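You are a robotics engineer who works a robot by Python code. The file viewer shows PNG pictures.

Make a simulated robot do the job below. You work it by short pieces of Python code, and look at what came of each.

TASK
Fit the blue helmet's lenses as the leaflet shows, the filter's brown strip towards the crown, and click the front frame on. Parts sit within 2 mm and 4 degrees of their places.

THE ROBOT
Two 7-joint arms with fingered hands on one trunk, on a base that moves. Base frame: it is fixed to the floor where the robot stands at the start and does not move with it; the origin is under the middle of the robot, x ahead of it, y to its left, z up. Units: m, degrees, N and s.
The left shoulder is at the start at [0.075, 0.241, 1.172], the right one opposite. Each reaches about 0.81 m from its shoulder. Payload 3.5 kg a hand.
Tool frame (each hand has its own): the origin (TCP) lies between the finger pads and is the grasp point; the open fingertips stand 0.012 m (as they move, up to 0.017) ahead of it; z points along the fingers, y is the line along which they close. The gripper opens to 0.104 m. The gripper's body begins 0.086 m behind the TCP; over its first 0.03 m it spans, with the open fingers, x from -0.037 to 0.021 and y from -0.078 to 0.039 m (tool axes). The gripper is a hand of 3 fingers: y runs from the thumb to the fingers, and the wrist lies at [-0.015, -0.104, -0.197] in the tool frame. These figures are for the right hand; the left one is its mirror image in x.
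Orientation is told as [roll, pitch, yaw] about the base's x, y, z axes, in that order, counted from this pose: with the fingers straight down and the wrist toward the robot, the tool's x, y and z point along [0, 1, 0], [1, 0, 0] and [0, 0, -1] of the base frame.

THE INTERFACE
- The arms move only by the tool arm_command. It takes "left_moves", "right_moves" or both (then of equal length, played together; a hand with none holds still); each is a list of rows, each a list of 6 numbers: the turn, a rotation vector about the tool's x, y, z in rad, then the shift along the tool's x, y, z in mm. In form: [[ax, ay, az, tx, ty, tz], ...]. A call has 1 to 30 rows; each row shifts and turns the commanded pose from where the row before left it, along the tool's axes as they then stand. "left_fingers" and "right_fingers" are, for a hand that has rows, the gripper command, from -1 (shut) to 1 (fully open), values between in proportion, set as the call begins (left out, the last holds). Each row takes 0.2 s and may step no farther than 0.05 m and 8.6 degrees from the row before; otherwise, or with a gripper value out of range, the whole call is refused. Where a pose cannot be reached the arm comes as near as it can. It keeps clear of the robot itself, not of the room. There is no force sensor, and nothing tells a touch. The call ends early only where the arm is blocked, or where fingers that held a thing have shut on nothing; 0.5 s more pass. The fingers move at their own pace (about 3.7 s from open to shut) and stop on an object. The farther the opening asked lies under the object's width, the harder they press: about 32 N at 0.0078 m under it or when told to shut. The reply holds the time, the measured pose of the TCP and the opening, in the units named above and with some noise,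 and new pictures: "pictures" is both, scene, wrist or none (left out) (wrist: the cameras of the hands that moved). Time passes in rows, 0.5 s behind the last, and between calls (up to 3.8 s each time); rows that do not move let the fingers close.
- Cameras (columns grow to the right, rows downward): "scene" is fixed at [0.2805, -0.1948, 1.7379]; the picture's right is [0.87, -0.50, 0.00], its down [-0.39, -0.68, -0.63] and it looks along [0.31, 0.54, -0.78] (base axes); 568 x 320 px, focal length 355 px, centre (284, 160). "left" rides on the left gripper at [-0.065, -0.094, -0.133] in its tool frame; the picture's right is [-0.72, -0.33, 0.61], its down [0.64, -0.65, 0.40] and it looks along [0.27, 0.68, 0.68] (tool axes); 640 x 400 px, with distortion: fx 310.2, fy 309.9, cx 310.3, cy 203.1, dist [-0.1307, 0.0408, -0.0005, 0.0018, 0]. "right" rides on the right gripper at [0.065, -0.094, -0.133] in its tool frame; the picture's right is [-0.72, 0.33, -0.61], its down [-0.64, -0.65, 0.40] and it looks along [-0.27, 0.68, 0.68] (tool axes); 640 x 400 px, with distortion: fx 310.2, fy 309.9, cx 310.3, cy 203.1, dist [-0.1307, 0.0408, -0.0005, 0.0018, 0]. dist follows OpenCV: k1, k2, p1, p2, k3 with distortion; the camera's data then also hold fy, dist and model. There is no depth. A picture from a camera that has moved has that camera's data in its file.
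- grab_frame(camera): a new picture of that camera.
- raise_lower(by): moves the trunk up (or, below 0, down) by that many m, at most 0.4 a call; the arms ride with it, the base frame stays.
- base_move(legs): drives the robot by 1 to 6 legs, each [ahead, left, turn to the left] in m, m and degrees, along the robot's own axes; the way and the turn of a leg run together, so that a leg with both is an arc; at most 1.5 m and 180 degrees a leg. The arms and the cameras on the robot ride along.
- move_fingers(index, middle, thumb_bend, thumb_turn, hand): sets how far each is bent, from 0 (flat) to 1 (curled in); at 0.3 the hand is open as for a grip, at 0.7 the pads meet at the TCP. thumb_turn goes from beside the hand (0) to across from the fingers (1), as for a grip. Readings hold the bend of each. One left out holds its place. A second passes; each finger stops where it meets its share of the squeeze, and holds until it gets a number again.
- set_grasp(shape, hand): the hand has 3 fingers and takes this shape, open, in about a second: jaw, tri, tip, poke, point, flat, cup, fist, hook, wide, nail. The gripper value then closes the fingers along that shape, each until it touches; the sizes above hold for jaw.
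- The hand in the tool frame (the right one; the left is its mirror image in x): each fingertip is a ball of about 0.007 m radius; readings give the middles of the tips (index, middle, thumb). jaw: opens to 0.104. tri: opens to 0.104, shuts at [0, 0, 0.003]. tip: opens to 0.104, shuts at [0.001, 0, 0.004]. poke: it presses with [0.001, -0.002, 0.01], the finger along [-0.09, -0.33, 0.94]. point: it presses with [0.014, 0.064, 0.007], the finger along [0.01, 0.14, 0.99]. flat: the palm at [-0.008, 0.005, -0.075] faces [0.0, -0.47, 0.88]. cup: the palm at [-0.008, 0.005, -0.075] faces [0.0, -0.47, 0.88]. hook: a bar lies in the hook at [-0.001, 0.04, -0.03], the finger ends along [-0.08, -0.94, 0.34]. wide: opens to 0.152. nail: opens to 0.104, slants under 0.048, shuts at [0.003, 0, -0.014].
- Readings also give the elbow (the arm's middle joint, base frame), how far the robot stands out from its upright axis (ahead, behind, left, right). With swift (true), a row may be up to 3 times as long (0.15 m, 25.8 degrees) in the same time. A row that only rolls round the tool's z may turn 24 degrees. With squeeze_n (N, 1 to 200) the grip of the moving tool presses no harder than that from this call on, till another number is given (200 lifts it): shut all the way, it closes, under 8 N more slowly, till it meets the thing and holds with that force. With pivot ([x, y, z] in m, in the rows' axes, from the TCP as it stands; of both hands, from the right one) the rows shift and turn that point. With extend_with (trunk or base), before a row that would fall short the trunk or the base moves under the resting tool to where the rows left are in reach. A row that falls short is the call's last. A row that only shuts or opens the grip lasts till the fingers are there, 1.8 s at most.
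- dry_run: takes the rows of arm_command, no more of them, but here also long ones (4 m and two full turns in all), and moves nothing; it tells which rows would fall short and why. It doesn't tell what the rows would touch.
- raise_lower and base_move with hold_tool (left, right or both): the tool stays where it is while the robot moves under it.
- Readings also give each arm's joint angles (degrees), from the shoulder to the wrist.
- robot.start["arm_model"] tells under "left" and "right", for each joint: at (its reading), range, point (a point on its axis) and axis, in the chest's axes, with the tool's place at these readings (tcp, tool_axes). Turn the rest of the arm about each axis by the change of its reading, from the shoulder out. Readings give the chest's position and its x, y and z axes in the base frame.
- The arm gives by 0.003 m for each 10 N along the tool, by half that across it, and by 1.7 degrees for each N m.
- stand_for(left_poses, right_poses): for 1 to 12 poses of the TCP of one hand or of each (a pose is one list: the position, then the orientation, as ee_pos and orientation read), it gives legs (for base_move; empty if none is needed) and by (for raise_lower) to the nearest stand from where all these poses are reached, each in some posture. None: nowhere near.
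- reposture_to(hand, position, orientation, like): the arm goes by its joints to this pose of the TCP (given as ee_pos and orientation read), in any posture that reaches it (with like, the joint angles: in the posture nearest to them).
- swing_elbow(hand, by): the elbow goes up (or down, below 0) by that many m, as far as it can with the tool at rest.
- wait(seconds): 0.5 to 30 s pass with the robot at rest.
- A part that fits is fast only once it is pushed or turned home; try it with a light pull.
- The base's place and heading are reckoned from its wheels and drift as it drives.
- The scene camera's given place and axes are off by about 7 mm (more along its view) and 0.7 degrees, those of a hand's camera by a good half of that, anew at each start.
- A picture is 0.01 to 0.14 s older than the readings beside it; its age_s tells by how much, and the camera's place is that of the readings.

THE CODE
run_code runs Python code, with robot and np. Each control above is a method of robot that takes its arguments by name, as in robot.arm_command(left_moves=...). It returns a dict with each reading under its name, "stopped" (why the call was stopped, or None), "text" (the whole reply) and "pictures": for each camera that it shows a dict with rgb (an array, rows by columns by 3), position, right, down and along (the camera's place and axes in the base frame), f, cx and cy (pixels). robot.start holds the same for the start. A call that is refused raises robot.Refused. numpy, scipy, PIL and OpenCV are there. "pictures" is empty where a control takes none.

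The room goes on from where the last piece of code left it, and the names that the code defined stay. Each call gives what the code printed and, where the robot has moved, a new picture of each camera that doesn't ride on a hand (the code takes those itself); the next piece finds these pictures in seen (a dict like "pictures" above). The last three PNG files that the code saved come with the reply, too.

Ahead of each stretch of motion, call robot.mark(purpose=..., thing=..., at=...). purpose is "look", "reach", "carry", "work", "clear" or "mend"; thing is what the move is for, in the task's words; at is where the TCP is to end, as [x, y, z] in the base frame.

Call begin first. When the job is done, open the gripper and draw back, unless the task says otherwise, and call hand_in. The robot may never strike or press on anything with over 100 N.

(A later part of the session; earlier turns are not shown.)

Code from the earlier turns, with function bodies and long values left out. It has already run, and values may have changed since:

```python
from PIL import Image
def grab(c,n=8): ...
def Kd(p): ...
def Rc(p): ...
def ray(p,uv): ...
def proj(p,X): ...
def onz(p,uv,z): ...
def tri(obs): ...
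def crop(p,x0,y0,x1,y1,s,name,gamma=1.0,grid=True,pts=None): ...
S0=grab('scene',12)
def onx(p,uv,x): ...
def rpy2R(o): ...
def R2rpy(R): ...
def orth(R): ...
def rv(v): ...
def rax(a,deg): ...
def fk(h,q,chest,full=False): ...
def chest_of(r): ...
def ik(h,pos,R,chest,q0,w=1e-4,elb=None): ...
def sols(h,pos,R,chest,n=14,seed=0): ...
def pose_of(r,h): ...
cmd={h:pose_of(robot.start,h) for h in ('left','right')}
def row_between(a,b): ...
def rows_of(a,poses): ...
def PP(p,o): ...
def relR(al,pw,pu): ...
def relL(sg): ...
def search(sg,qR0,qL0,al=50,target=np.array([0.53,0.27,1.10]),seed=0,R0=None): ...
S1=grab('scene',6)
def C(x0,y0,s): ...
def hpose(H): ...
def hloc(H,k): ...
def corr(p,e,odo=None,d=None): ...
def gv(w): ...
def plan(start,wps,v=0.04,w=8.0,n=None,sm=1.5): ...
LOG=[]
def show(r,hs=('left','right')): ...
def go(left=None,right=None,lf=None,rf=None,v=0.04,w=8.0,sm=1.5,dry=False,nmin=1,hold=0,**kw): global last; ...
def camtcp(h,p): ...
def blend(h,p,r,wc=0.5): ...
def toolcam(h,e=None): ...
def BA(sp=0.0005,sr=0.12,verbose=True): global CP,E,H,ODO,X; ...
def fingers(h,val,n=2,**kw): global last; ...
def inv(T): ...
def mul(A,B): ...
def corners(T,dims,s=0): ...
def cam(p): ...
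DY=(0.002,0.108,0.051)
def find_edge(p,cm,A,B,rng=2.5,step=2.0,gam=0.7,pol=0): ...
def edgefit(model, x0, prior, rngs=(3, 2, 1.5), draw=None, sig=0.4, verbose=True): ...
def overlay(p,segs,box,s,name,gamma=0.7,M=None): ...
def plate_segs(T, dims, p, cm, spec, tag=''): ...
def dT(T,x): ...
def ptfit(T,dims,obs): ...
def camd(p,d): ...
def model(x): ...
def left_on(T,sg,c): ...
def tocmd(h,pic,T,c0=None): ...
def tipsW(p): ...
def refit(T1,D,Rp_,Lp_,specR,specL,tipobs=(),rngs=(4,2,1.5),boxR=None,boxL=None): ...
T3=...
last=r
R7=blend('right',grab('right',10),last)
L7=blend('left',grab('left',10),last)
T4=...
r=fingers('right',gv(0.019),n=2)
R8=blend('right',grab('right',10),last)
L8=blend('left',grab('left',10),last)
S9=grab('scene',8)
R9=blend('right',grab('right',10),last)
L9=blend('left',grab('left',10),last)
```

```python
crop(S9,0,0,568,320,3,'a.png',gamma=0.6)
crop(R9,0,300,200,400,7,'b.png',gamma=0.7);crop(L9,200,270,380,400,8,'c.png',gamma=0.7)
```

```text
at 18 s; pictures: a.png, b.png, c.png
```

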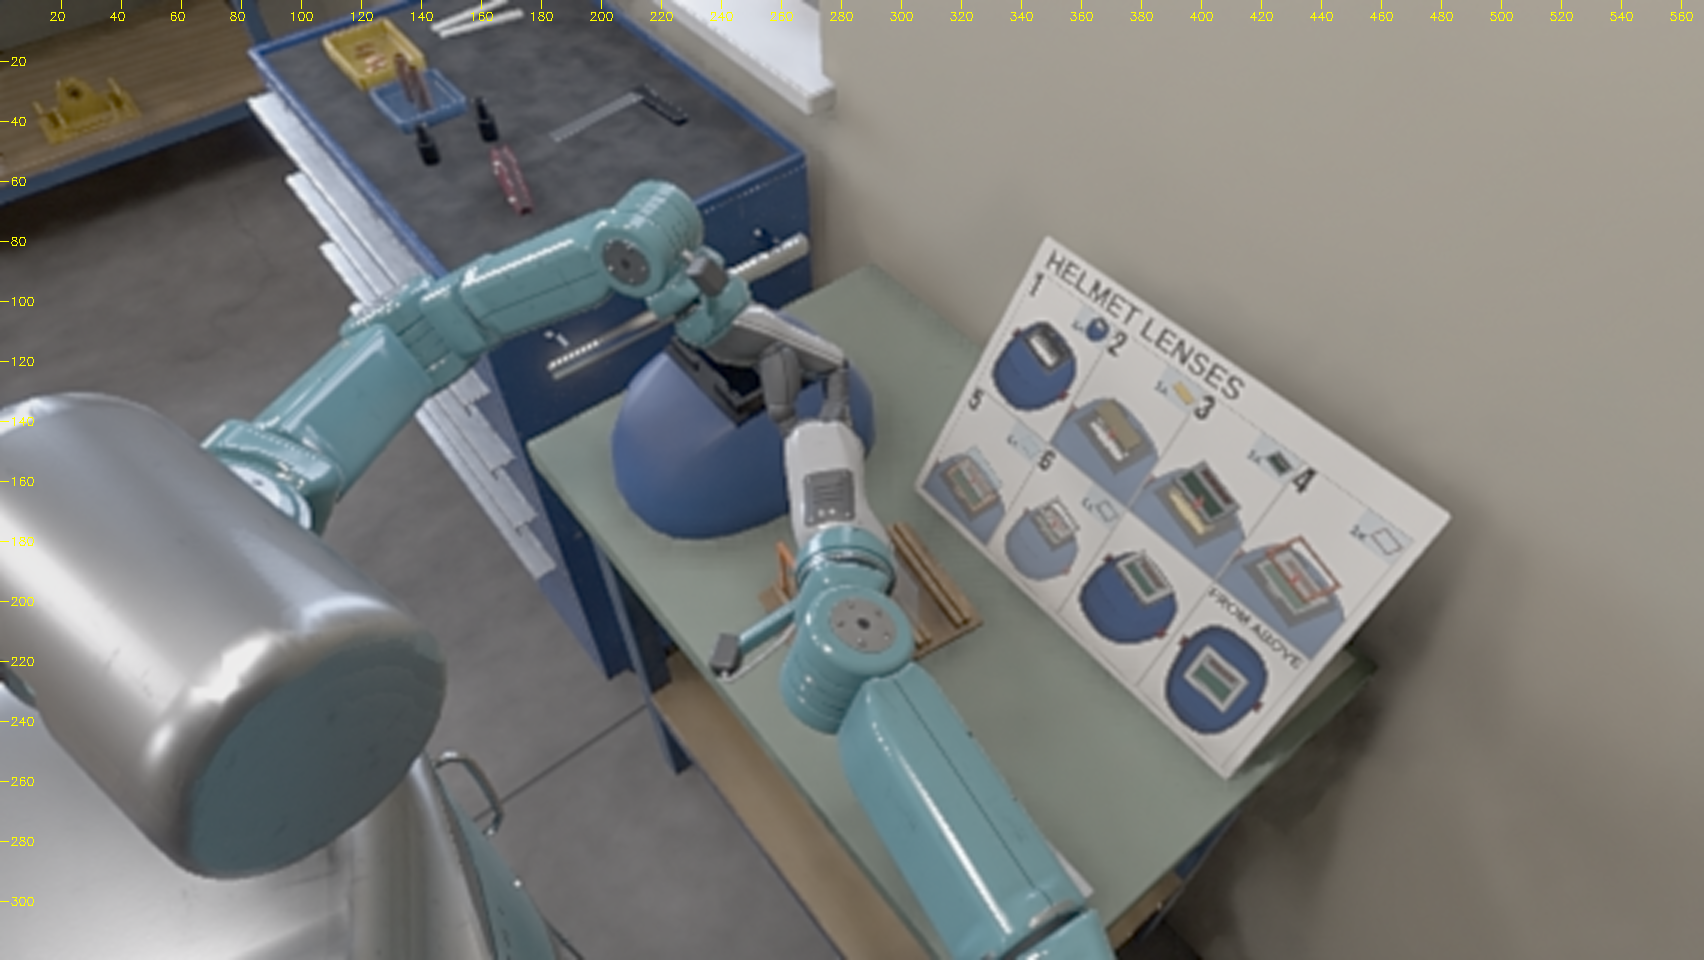

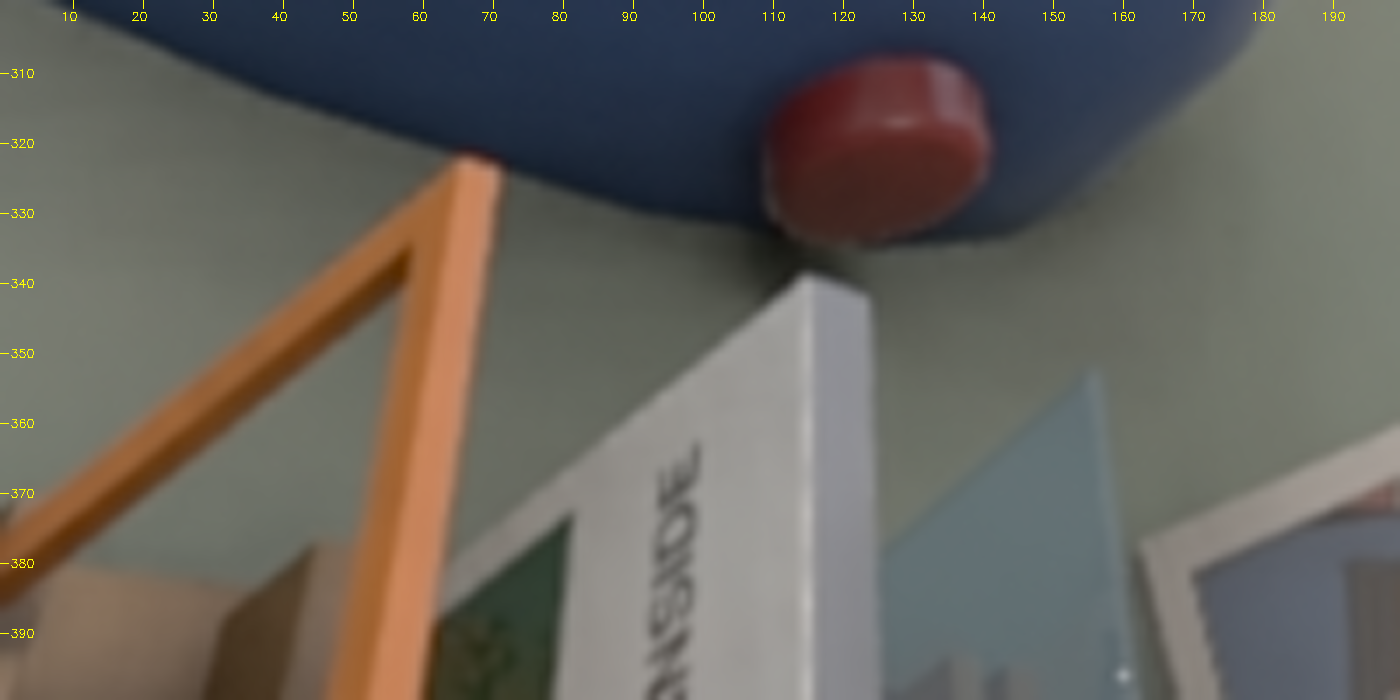

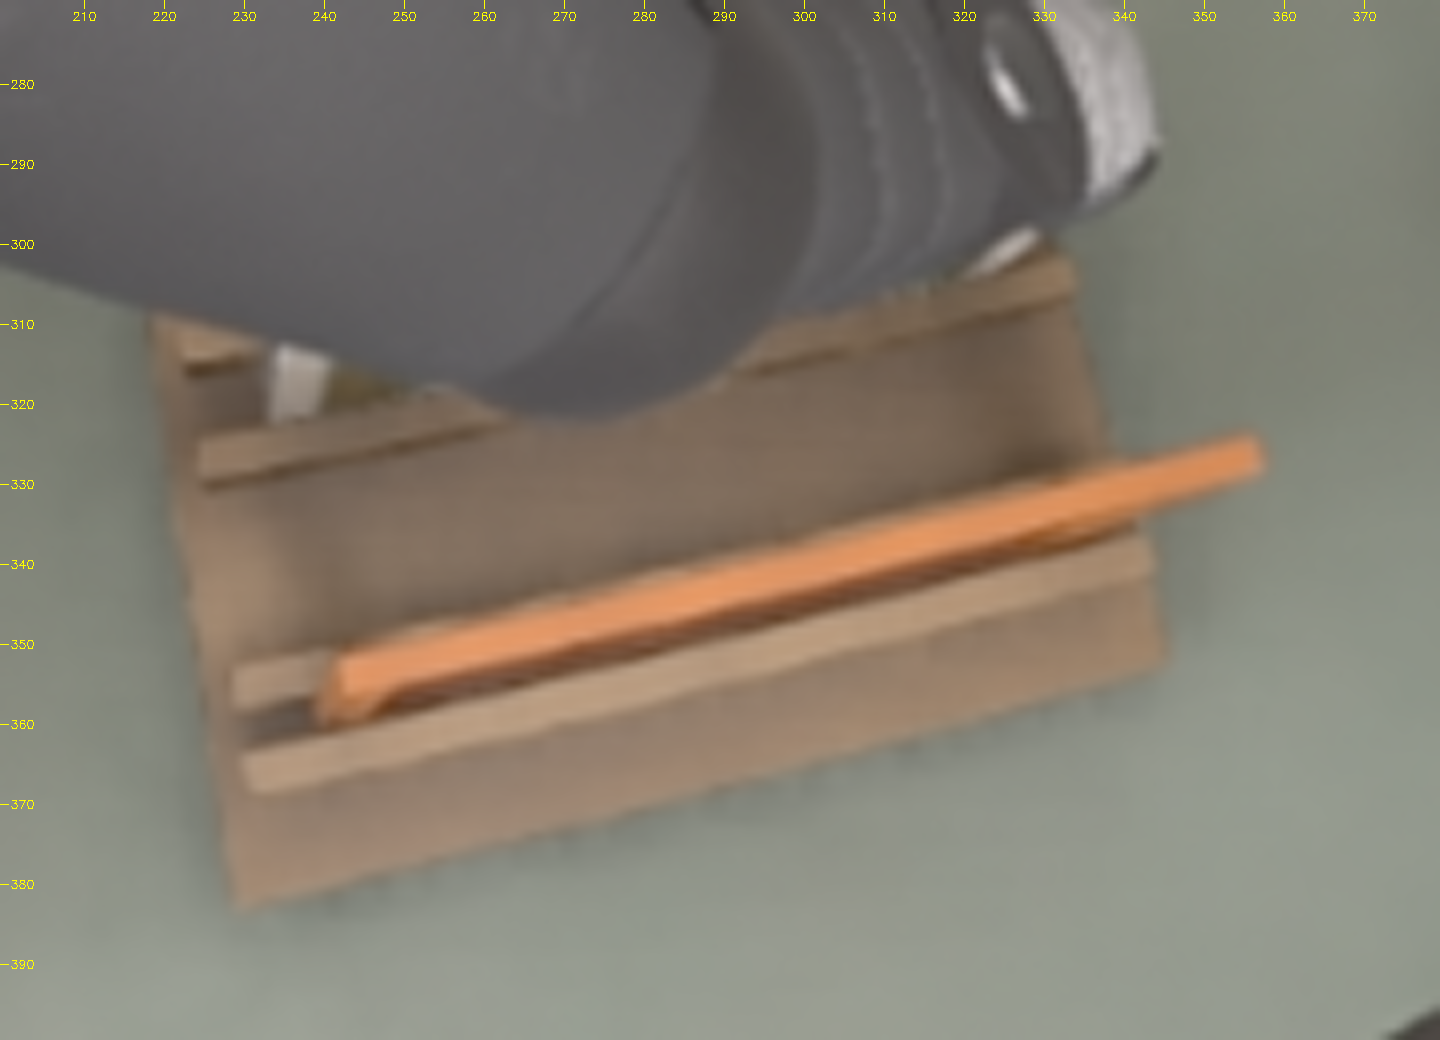

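```python
for h,p in (('left',L9),('right',R9)):
    print(h,cmd[h][0],p['raw'][0],last[h+'_ee_pos'])
cmd['left']=((L9['raw'][0]+np.array(last['left_ee_pos']))/2,cmd['left'][1]);cmd['right']=((R9['raw'][0]+np.array(last['right_ee_pos']))/2,cmd['right'][1])
robot.mark(purpose='mend',thing='yellow inner lens',at=[0.42,0.42,1.16])
r=go(left=[dT(cmd['left'],[0,0,-50,0,0,0]),PP((0.42,0.42,1.16),(-5,15,0))],right=[dT(cmd['right'],[0,0,-50,0,0,0]),PP((0.40,0.05,1.12),(35,15,0))],lf=gv(0.07))
S10=grab('scene',8);R10=blend('right',grab('right',10),last);L10=blend('left',grab('left',10),last)
crop(S10,0,0,568,320,3,'a.png',gamma=0.6);crop(R10,0,0,640,400,2,'b.png',gamma=0.7);crop(L10,0,0,640,400,2,'c.png',gamma=0.7)
```

```text
left [0.5307 0.2901 1.0828] [0.5285 0.2896 1.0815] [0.5307, 0.2892, 1.084]
right [0.5271 0.263  1.1112] [0.5277 0.2629 1.1104] [0.527, 0.2615, 1.1129]
14 rows t 21.1 stopped None
  left [0.4205 0.4205 1.1604] [-5.1, 14.8, 0.2] err mm [0.5 0.5 0.4] deg [-0.1 -0.2  0.2] w 0.0707 q [104.3, 68.6, -51.0, 120.5, 99.4, -109.9, 55.2] 
    tips [[-0.0068, 0.042, 0.0036], [0.011, 0.0423, 0.0039], [0.0, -0.0431, 0.003]] bend [0.43, 0.43, 0.43, 0.99]
  right [0.3986 0.0498 1.1213] [35.2, 14.9, 0.1] err mm [-1.4 -0.2  1.3] deg [ 0.2 -0.1  0. ] w 0.0183 q [109.6, 52.9, -70.0, 139.0, -89.3, 74.5, -72.9] 
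    tips [[0.0059, 0.0168, 0.0042], [-0.0106, 0.0165, 0.004], [0.0002, -0.018, 0.0032]] bend [0.63, 0.63, 0.63, 1.0]
at 21 s; pictures: scene, a.png, b.png, c.png
```

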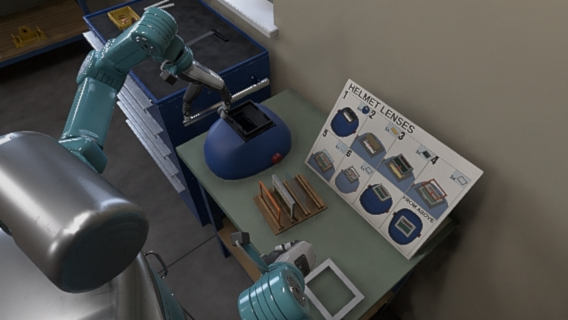

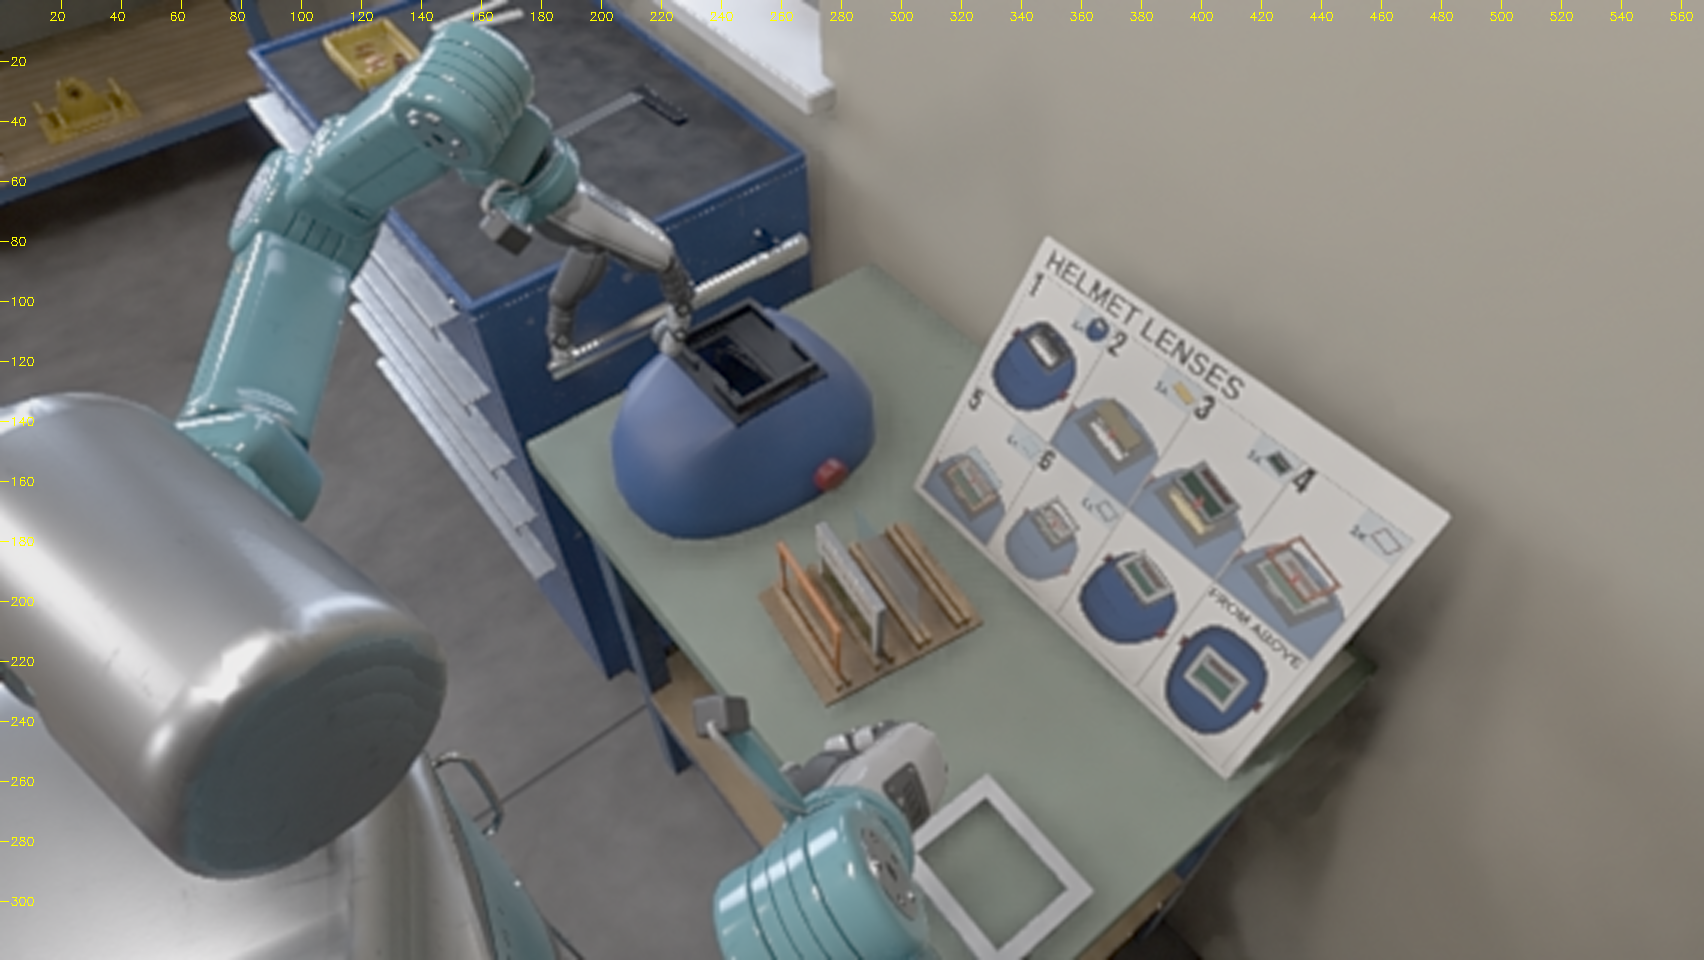

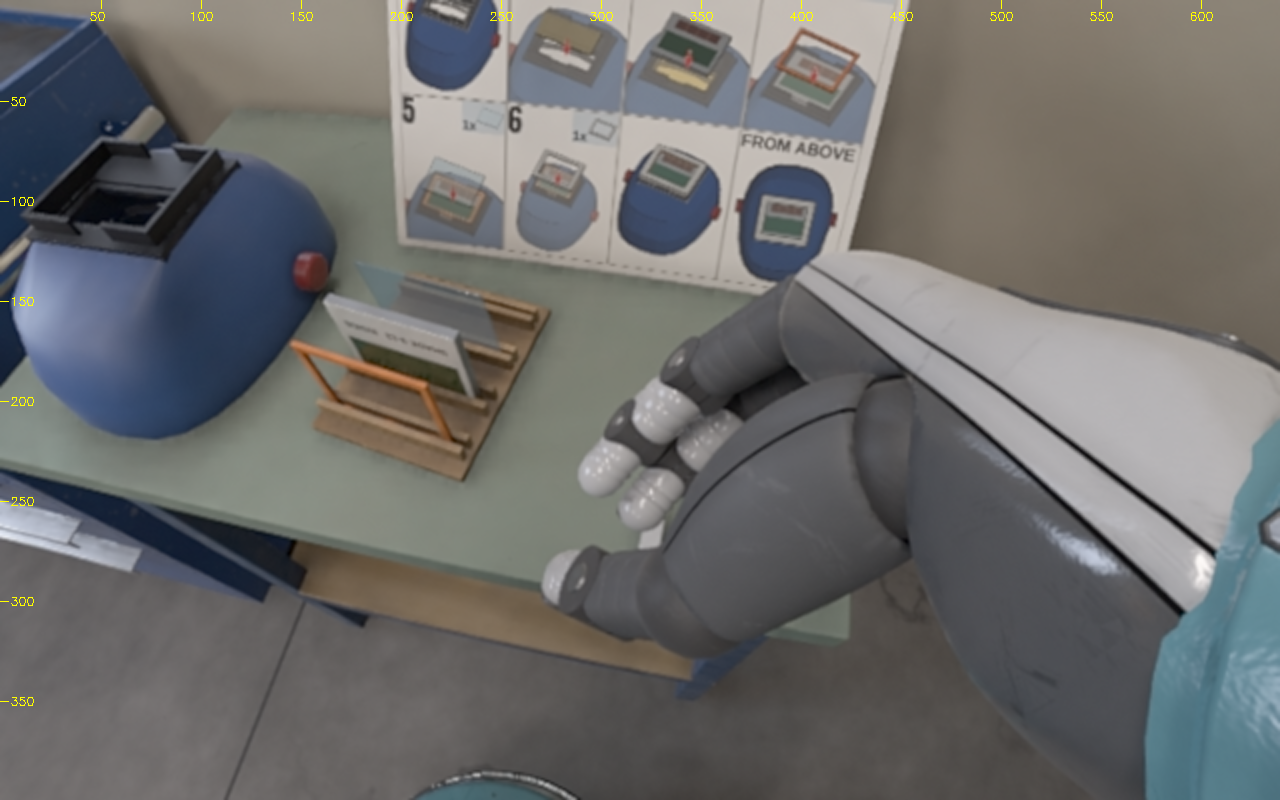

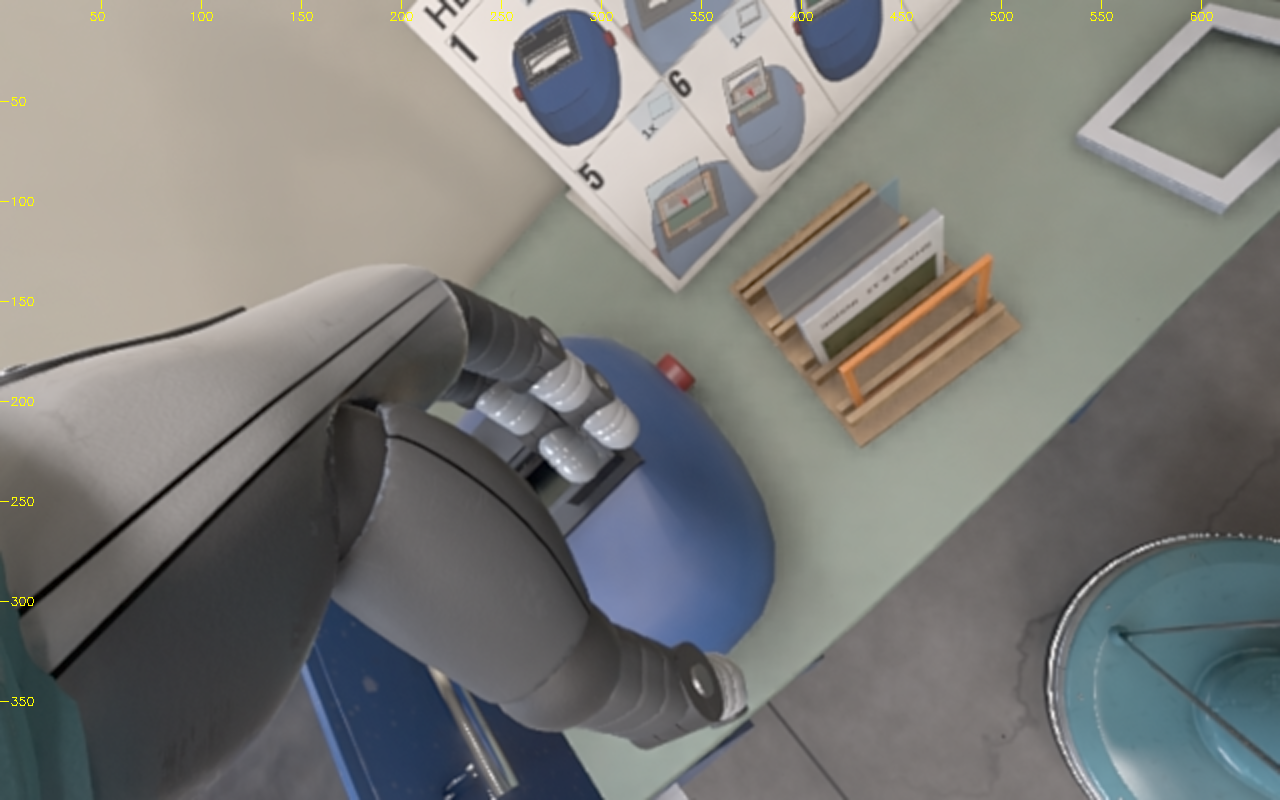

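```python
crop(R10,0,220,480,400,3,'a.png',gamma=0.6);crop(L10,380,180,640,400,5,'b.png',gamma=0.6);crop(S10,230,150,350,250,10,'c.png',gamma=0.7)
print(last['text'])
for z in (0.01,0.05,0.1,0.2,0.3):
    for o in ((0,0,0),(0,30,0)):
        print(z,o,robot.stand_for(right_poses=[[0.3,-0.2,z,*o]])['text'])
```

```text
time: 21.1
left_ee_pos: [0.4205, 0.4205, 1.1604]
left_orientation: [-5.1, 14.8, 0.2]
left_grip_width: 0.0707
left_shape: jaw
left_bend: [0.43, 0.43, 0.43, 0.99]
left_fingertips: [[-0.0068, 0.042, 0.0036], [0.011, 0.0423, 0.0039], [0.0, -0.0431, 0.003]]
left_joint angles: [104.3, 68.6, -51.0, 120.5, 99.4, -109.9, 55.2]
left_elbow: [0.2432, 0.6341, 1.2018]
right_ee_pos: [0.3986, 0.0498, 1.1213]
right_orientation: [35.2, 14.9, 0.1]
right_grip_width: 0.0183
right_shape: jaw
right_bend: [0.63, 0.63, 0.63, 1.0]
right_fingertips: [[0.0059, 0.0168, 0.0042], [-0.0106, 0.0165, 0.004], [0.0002, -0.018, 0.0032]]
right_joint angles: [109.6, 52.9, -70.0, 139.0, -89.3, 74.5, -72.9]
right_elbow: [0.3166, -0.3415, 1.2218]
left joints allow a turn about the tool's z of: [120.0, -110.0]
right joints allow a turn about the tool's z of: [310.0, -70.0]
trunk travel left (down, up): [-0.269, 0.485]
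robot x, y, heading: [0.0377, 0.1169, 0.1]
stands out: [0.458, 0.24, 0.586, 0.533]
chest position: [0.095, 0.1204, 1.176]
chest axes: [[0.9882, 0.0023, -0.1535], [-0.0023, 1.0, -0.0001], [0.1535, 0.0004, 0.9882]]
0.01 (0, 0, 0) legs: None
by: None
0.01 (0, 30, 0) legs: None
by: None
0.05 (0, 0, 0) legs: None
by: None
0.05 (0, 30, 0) legs: None
by: None
0.1 (0, 0, 0) legs: None
by: None
0.1 (0, 30, 0) legs: None
by: None
0.2 (0, 0, 0) legs: None
by: None
0.2 (0, 30, 0) legs: [[0.075, -0.075, 0.0]]
by: -0.2
0.3 (0, 0, 0) legs: [[0.0, -0.075, 0.0]]
by: -0.2
0.3 (0, 30, 0) legs: []
by: -0.2
at 21 s; pictures: scene, a.png, b.png, c.png
```

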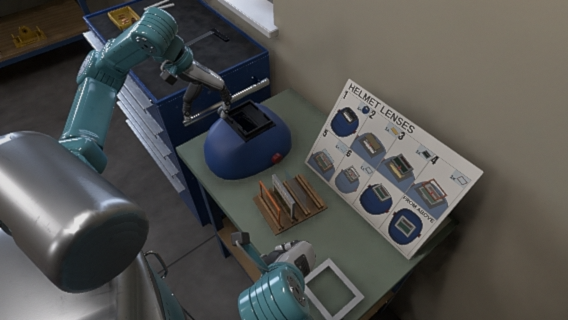

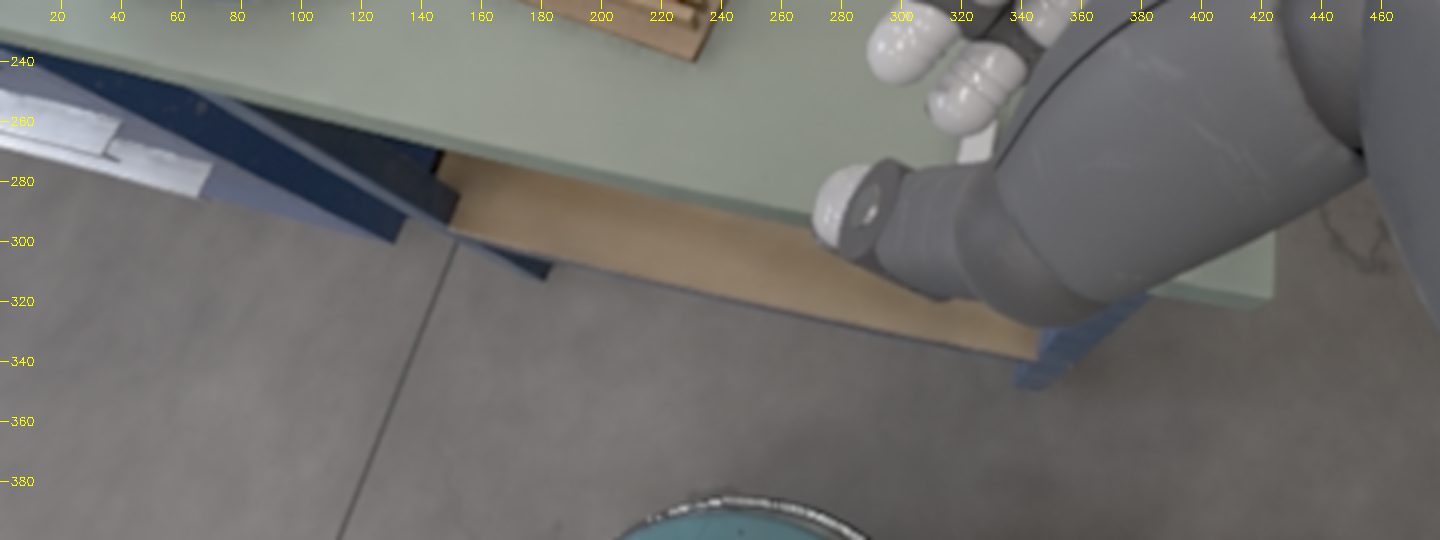

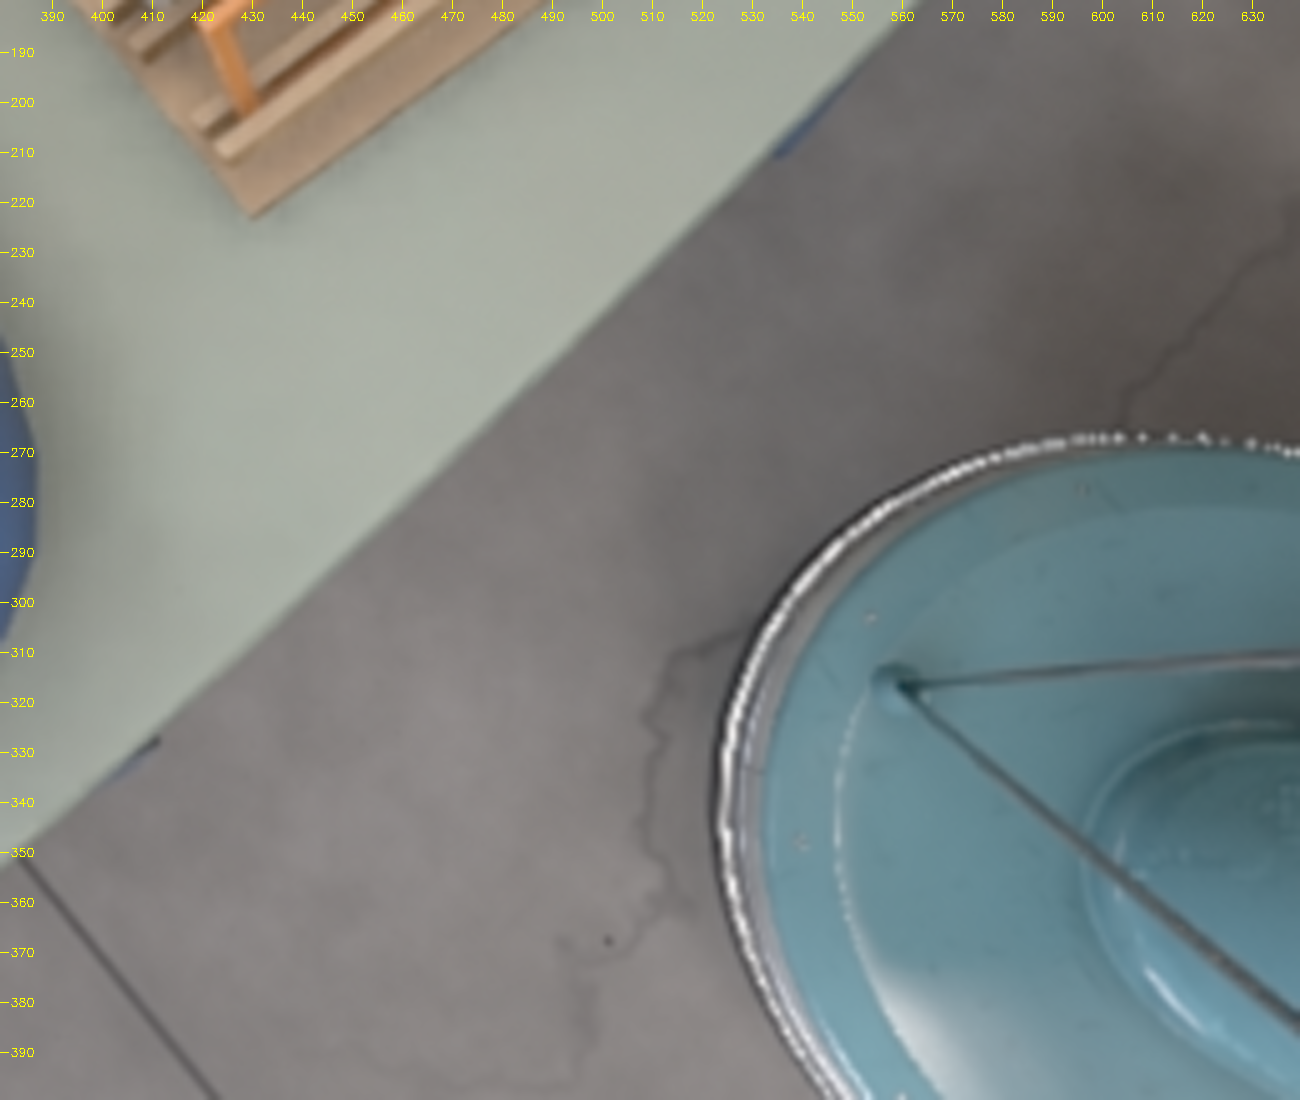

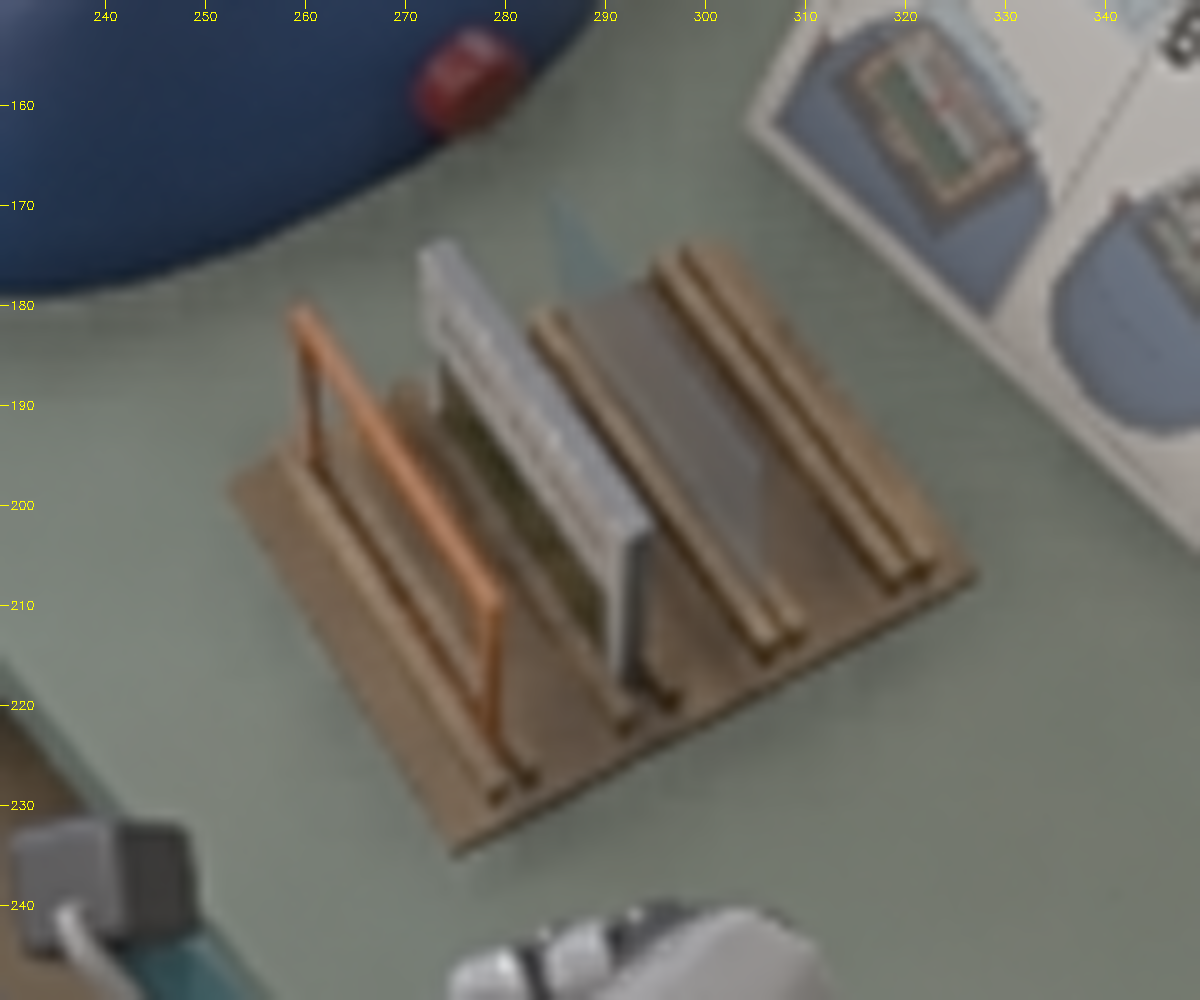

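```python
d=np.minimum(np.abs(S10['f32']/S10['f32'][:60,400:].mean()*S0['f32'][:60,400:].mean()-S0['f32']).max(2),np.abs(S10['f32']/S10['f32'][:60,400:].mean()*S1['f32'][:60,400:].mean()-S1['f32']).max(2))
Image.fromarray(np.clip(d*12,0,255).astype(np.uint8)).resize((1704,960)).save('a.png')
def yel(p):
    f=p['f32']+3;return np.clip(((f[...,0]+f[...,1])/2-f[...,2])/f.mean(2)*300,0,255).astype(np.uint8)
Image.fromarray(np.vstack([np.hstack([yel(L10),yel(R10)]),np.hstack([yel(L9),yel(R9)])])).save('b.png')
Image.fromarray(yel(S10)).resize((1136,640)).save('c.png')
```

```text
at 21 s; pictures: a.png, b.png, c.png
```

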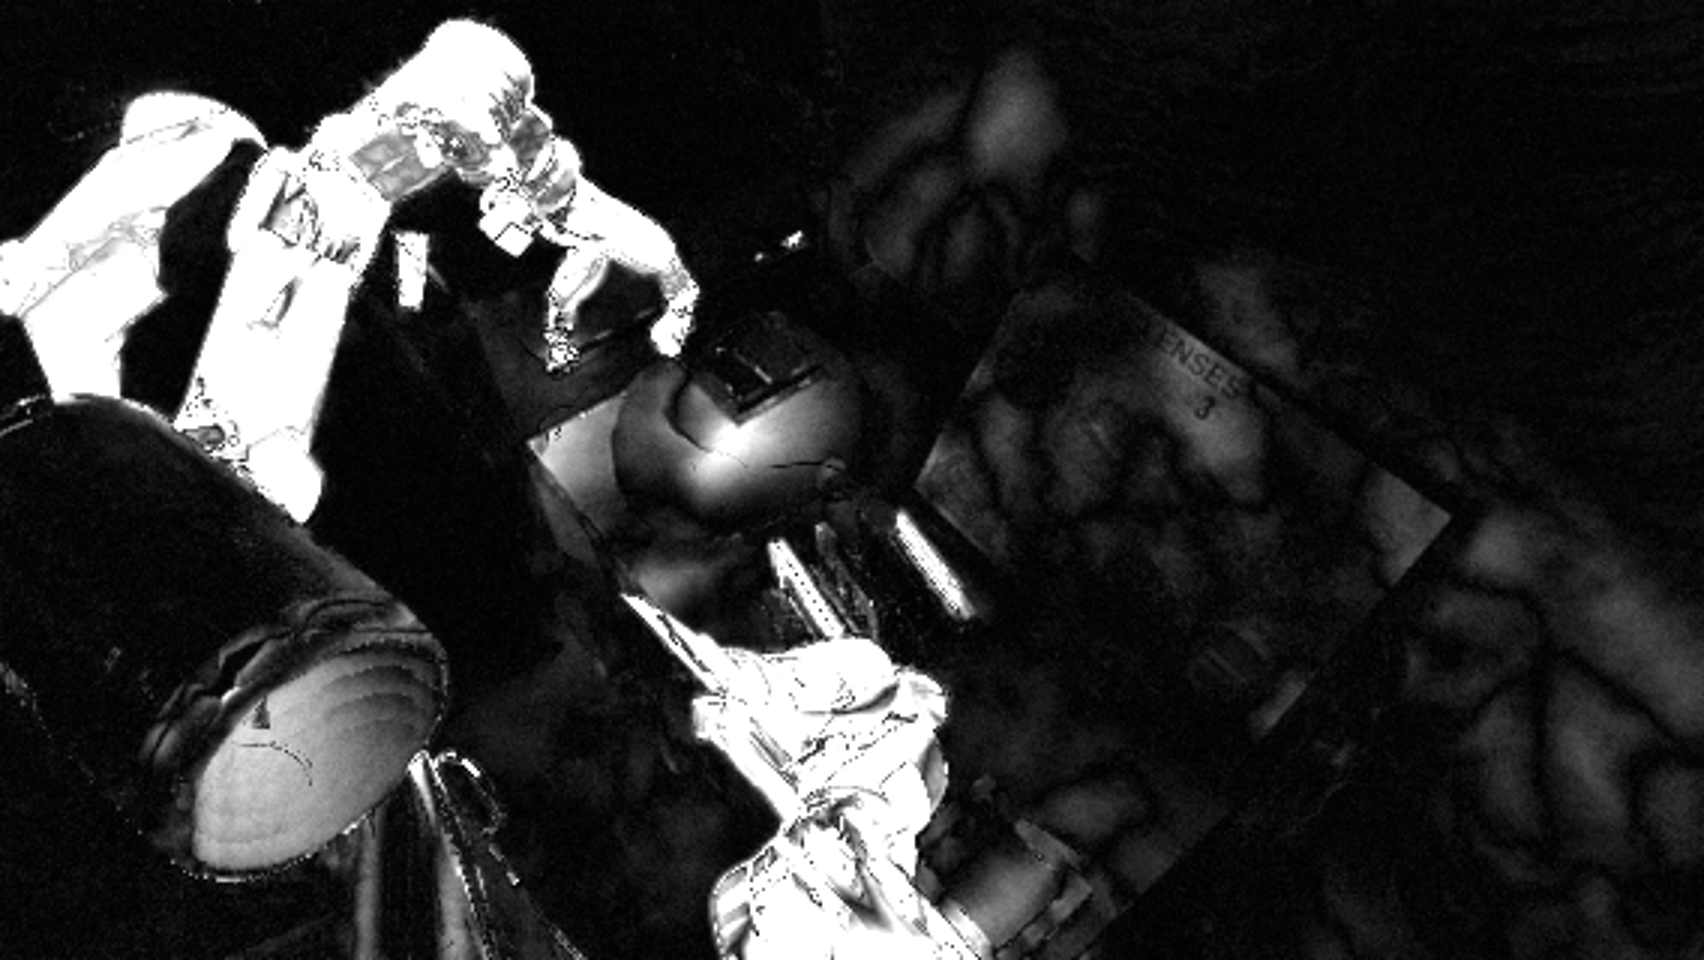

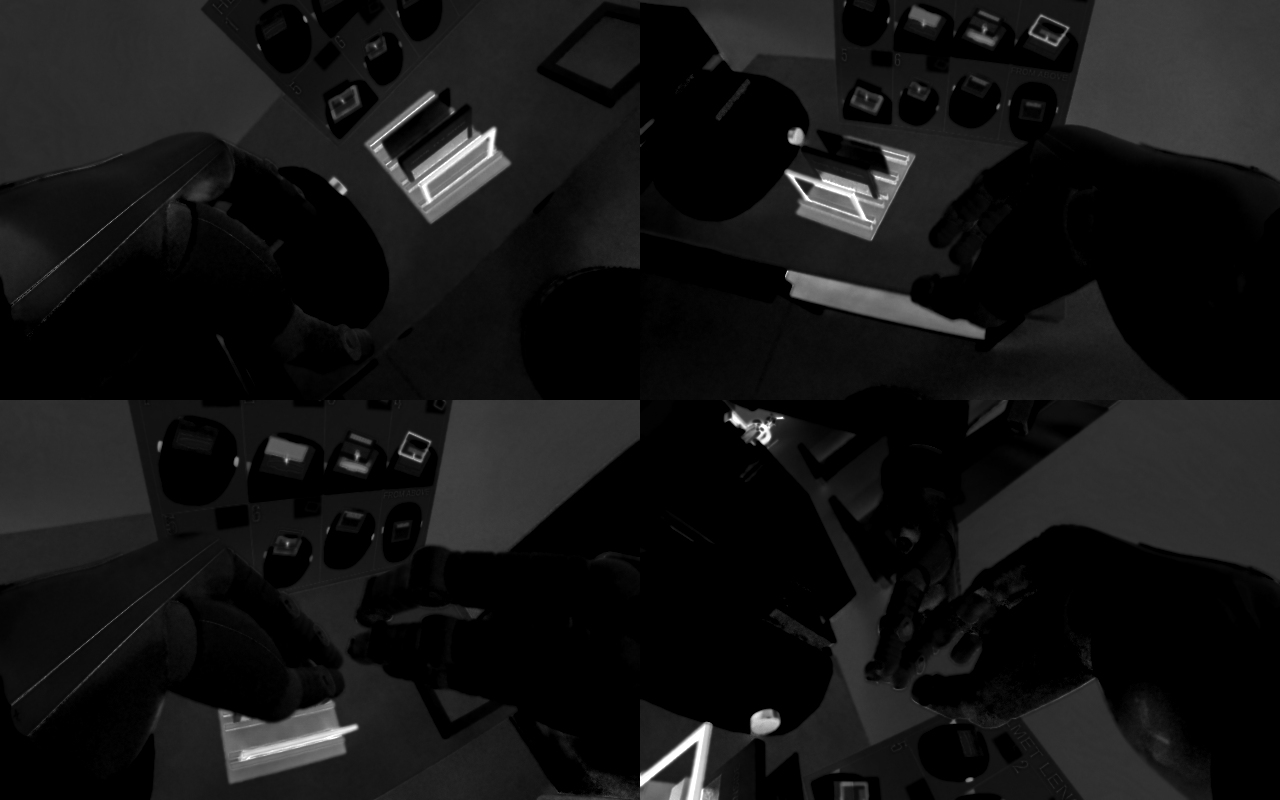

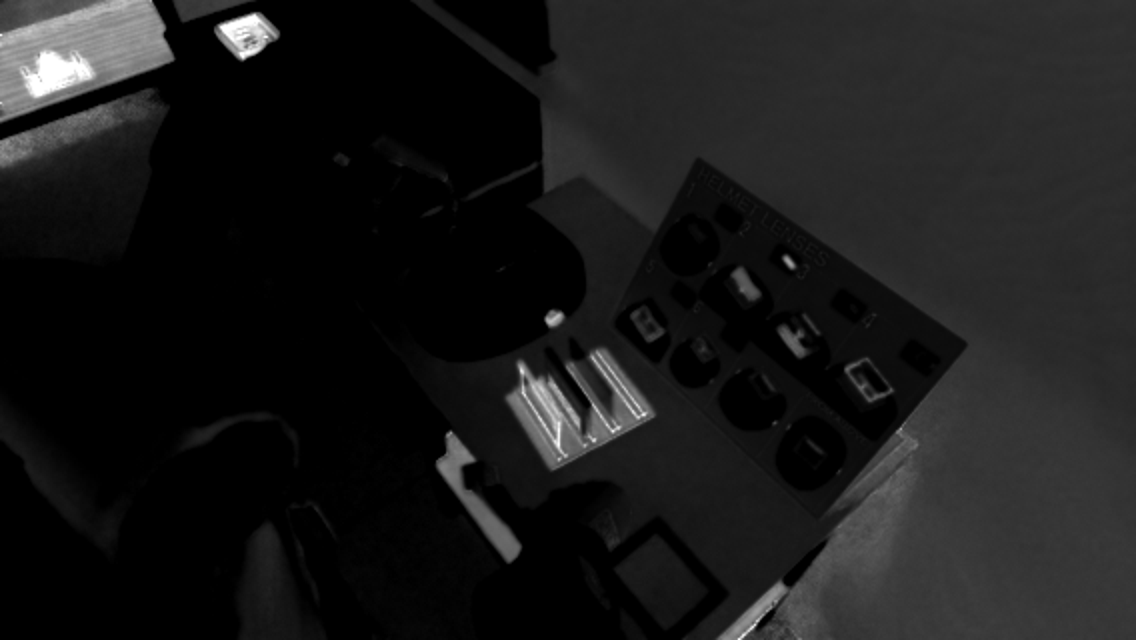

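```python
robot.mark(purpose='mend',thing='yellow inner lens',at=[0.56,0.74,1.17])
r=go(left=[PP((0.56,0.74,1.17),(-5,20,0))],right=[PP((0.33,-0.15,1.05),(25,30,0)),PP((0.24,-0.30,0.90),(15,50,0))],v=0.045)
if r:
    R11=blend('right',grab('right',10),last);L11=blend('left',grab('left',10),last)
    crop(R11,0,0,640,400,2,'b.png',gamma=0.7);crop(L11,0,0,640,400,2,'c.png',gamma=0.6)
```

```text
12 rows; DRY: left hand would fall short: row 10, 11, 12 (row 10: the arm is stretched; short by 0.009 m and 0.0 degrees; no clear posture reaches the last pose from here; it does with the base 0.071 m ahead and 0.071 to the left; it does with the tool turned by [21.0, -21.0, -6.0] degrees about the base axes; with extend_with the robot looks for a place from which the rows are in reach)
left fingertips at the last pose, as now bent (base frame): [[0.599, 0.733, 1.153], [0.599, 0.75, 1.152], [0.52, 0.739, 1.182]]
right fingertips at the last pose, as now bent (base frame): [[0.25, -0.293, 0.884], [0.246, -0.309, 0.882], [0.227, -0.299, 0.911]]
at 21 s; pictures: scene
```

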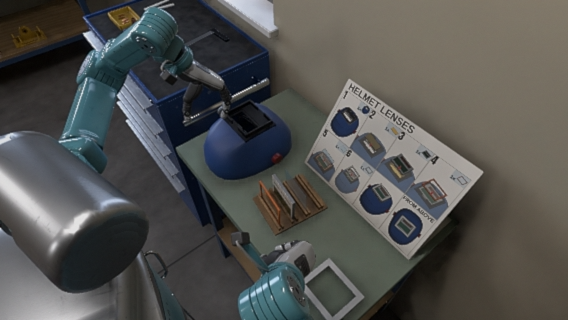

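```python
robot.mark(purpose='mend',thing='yellow inner lens',at=[0.54,0.70,1.14])
r=go(left=[PP((0.54,0.70,1.14),(-3,15,0))],right=[PP((0.33,-0.15,1.05),(25,30,0)),PP((0.24,-0.30,0.90),(15,50,0))],v=0.045)
if r:
    R11=blend('right',grab('right',10),last);L11=blend('left',grab('left',20),last)
    crop(R11,0,0,640,400,2,'b.png',gamma=0.7);crop(L11,0,0,640,400,2,'c.png',gamma=0.6)
```

```text
12 rows t 24.0 stopped None
  left [0.5412 0.6988 1.1411] [-3.1, 14.8, -0.1] err mm [ 1.2 -1.2  1.1] deg [-0.1 -0.2 -0.1] w 0.0707 q [107.6, 60.5, -53.9, 46.5, 70.5, -103.4, -16.3] 
    tips [[-0.0068, 0.042, 0.0036], [0.011, 0.0423, 0.0039], [0.0, -0.0431, 0.003]] bend [0.43, 0.43, 0.43, 0.99]
  right [ 0.2384 -0.3005  0.898 ] [15.5, 50.0, 0.6] err mm [-1.6 -0.5 -2. ] deg [0.3 0.  0.2] w 0.0183 q [82.7, 107.6, -93.5, 123.5, -81.1, 80.0, -156.6] 
    tips [[0.0059, 0.0168, 0.0042], [-0.0106, 0.0165, 0.004], [0.0002, -0.018, 0.0032]] bend [0.63, 0.63, 0.63, 1.0]
at 24 s; pictures: scene, b.png, c.png
```

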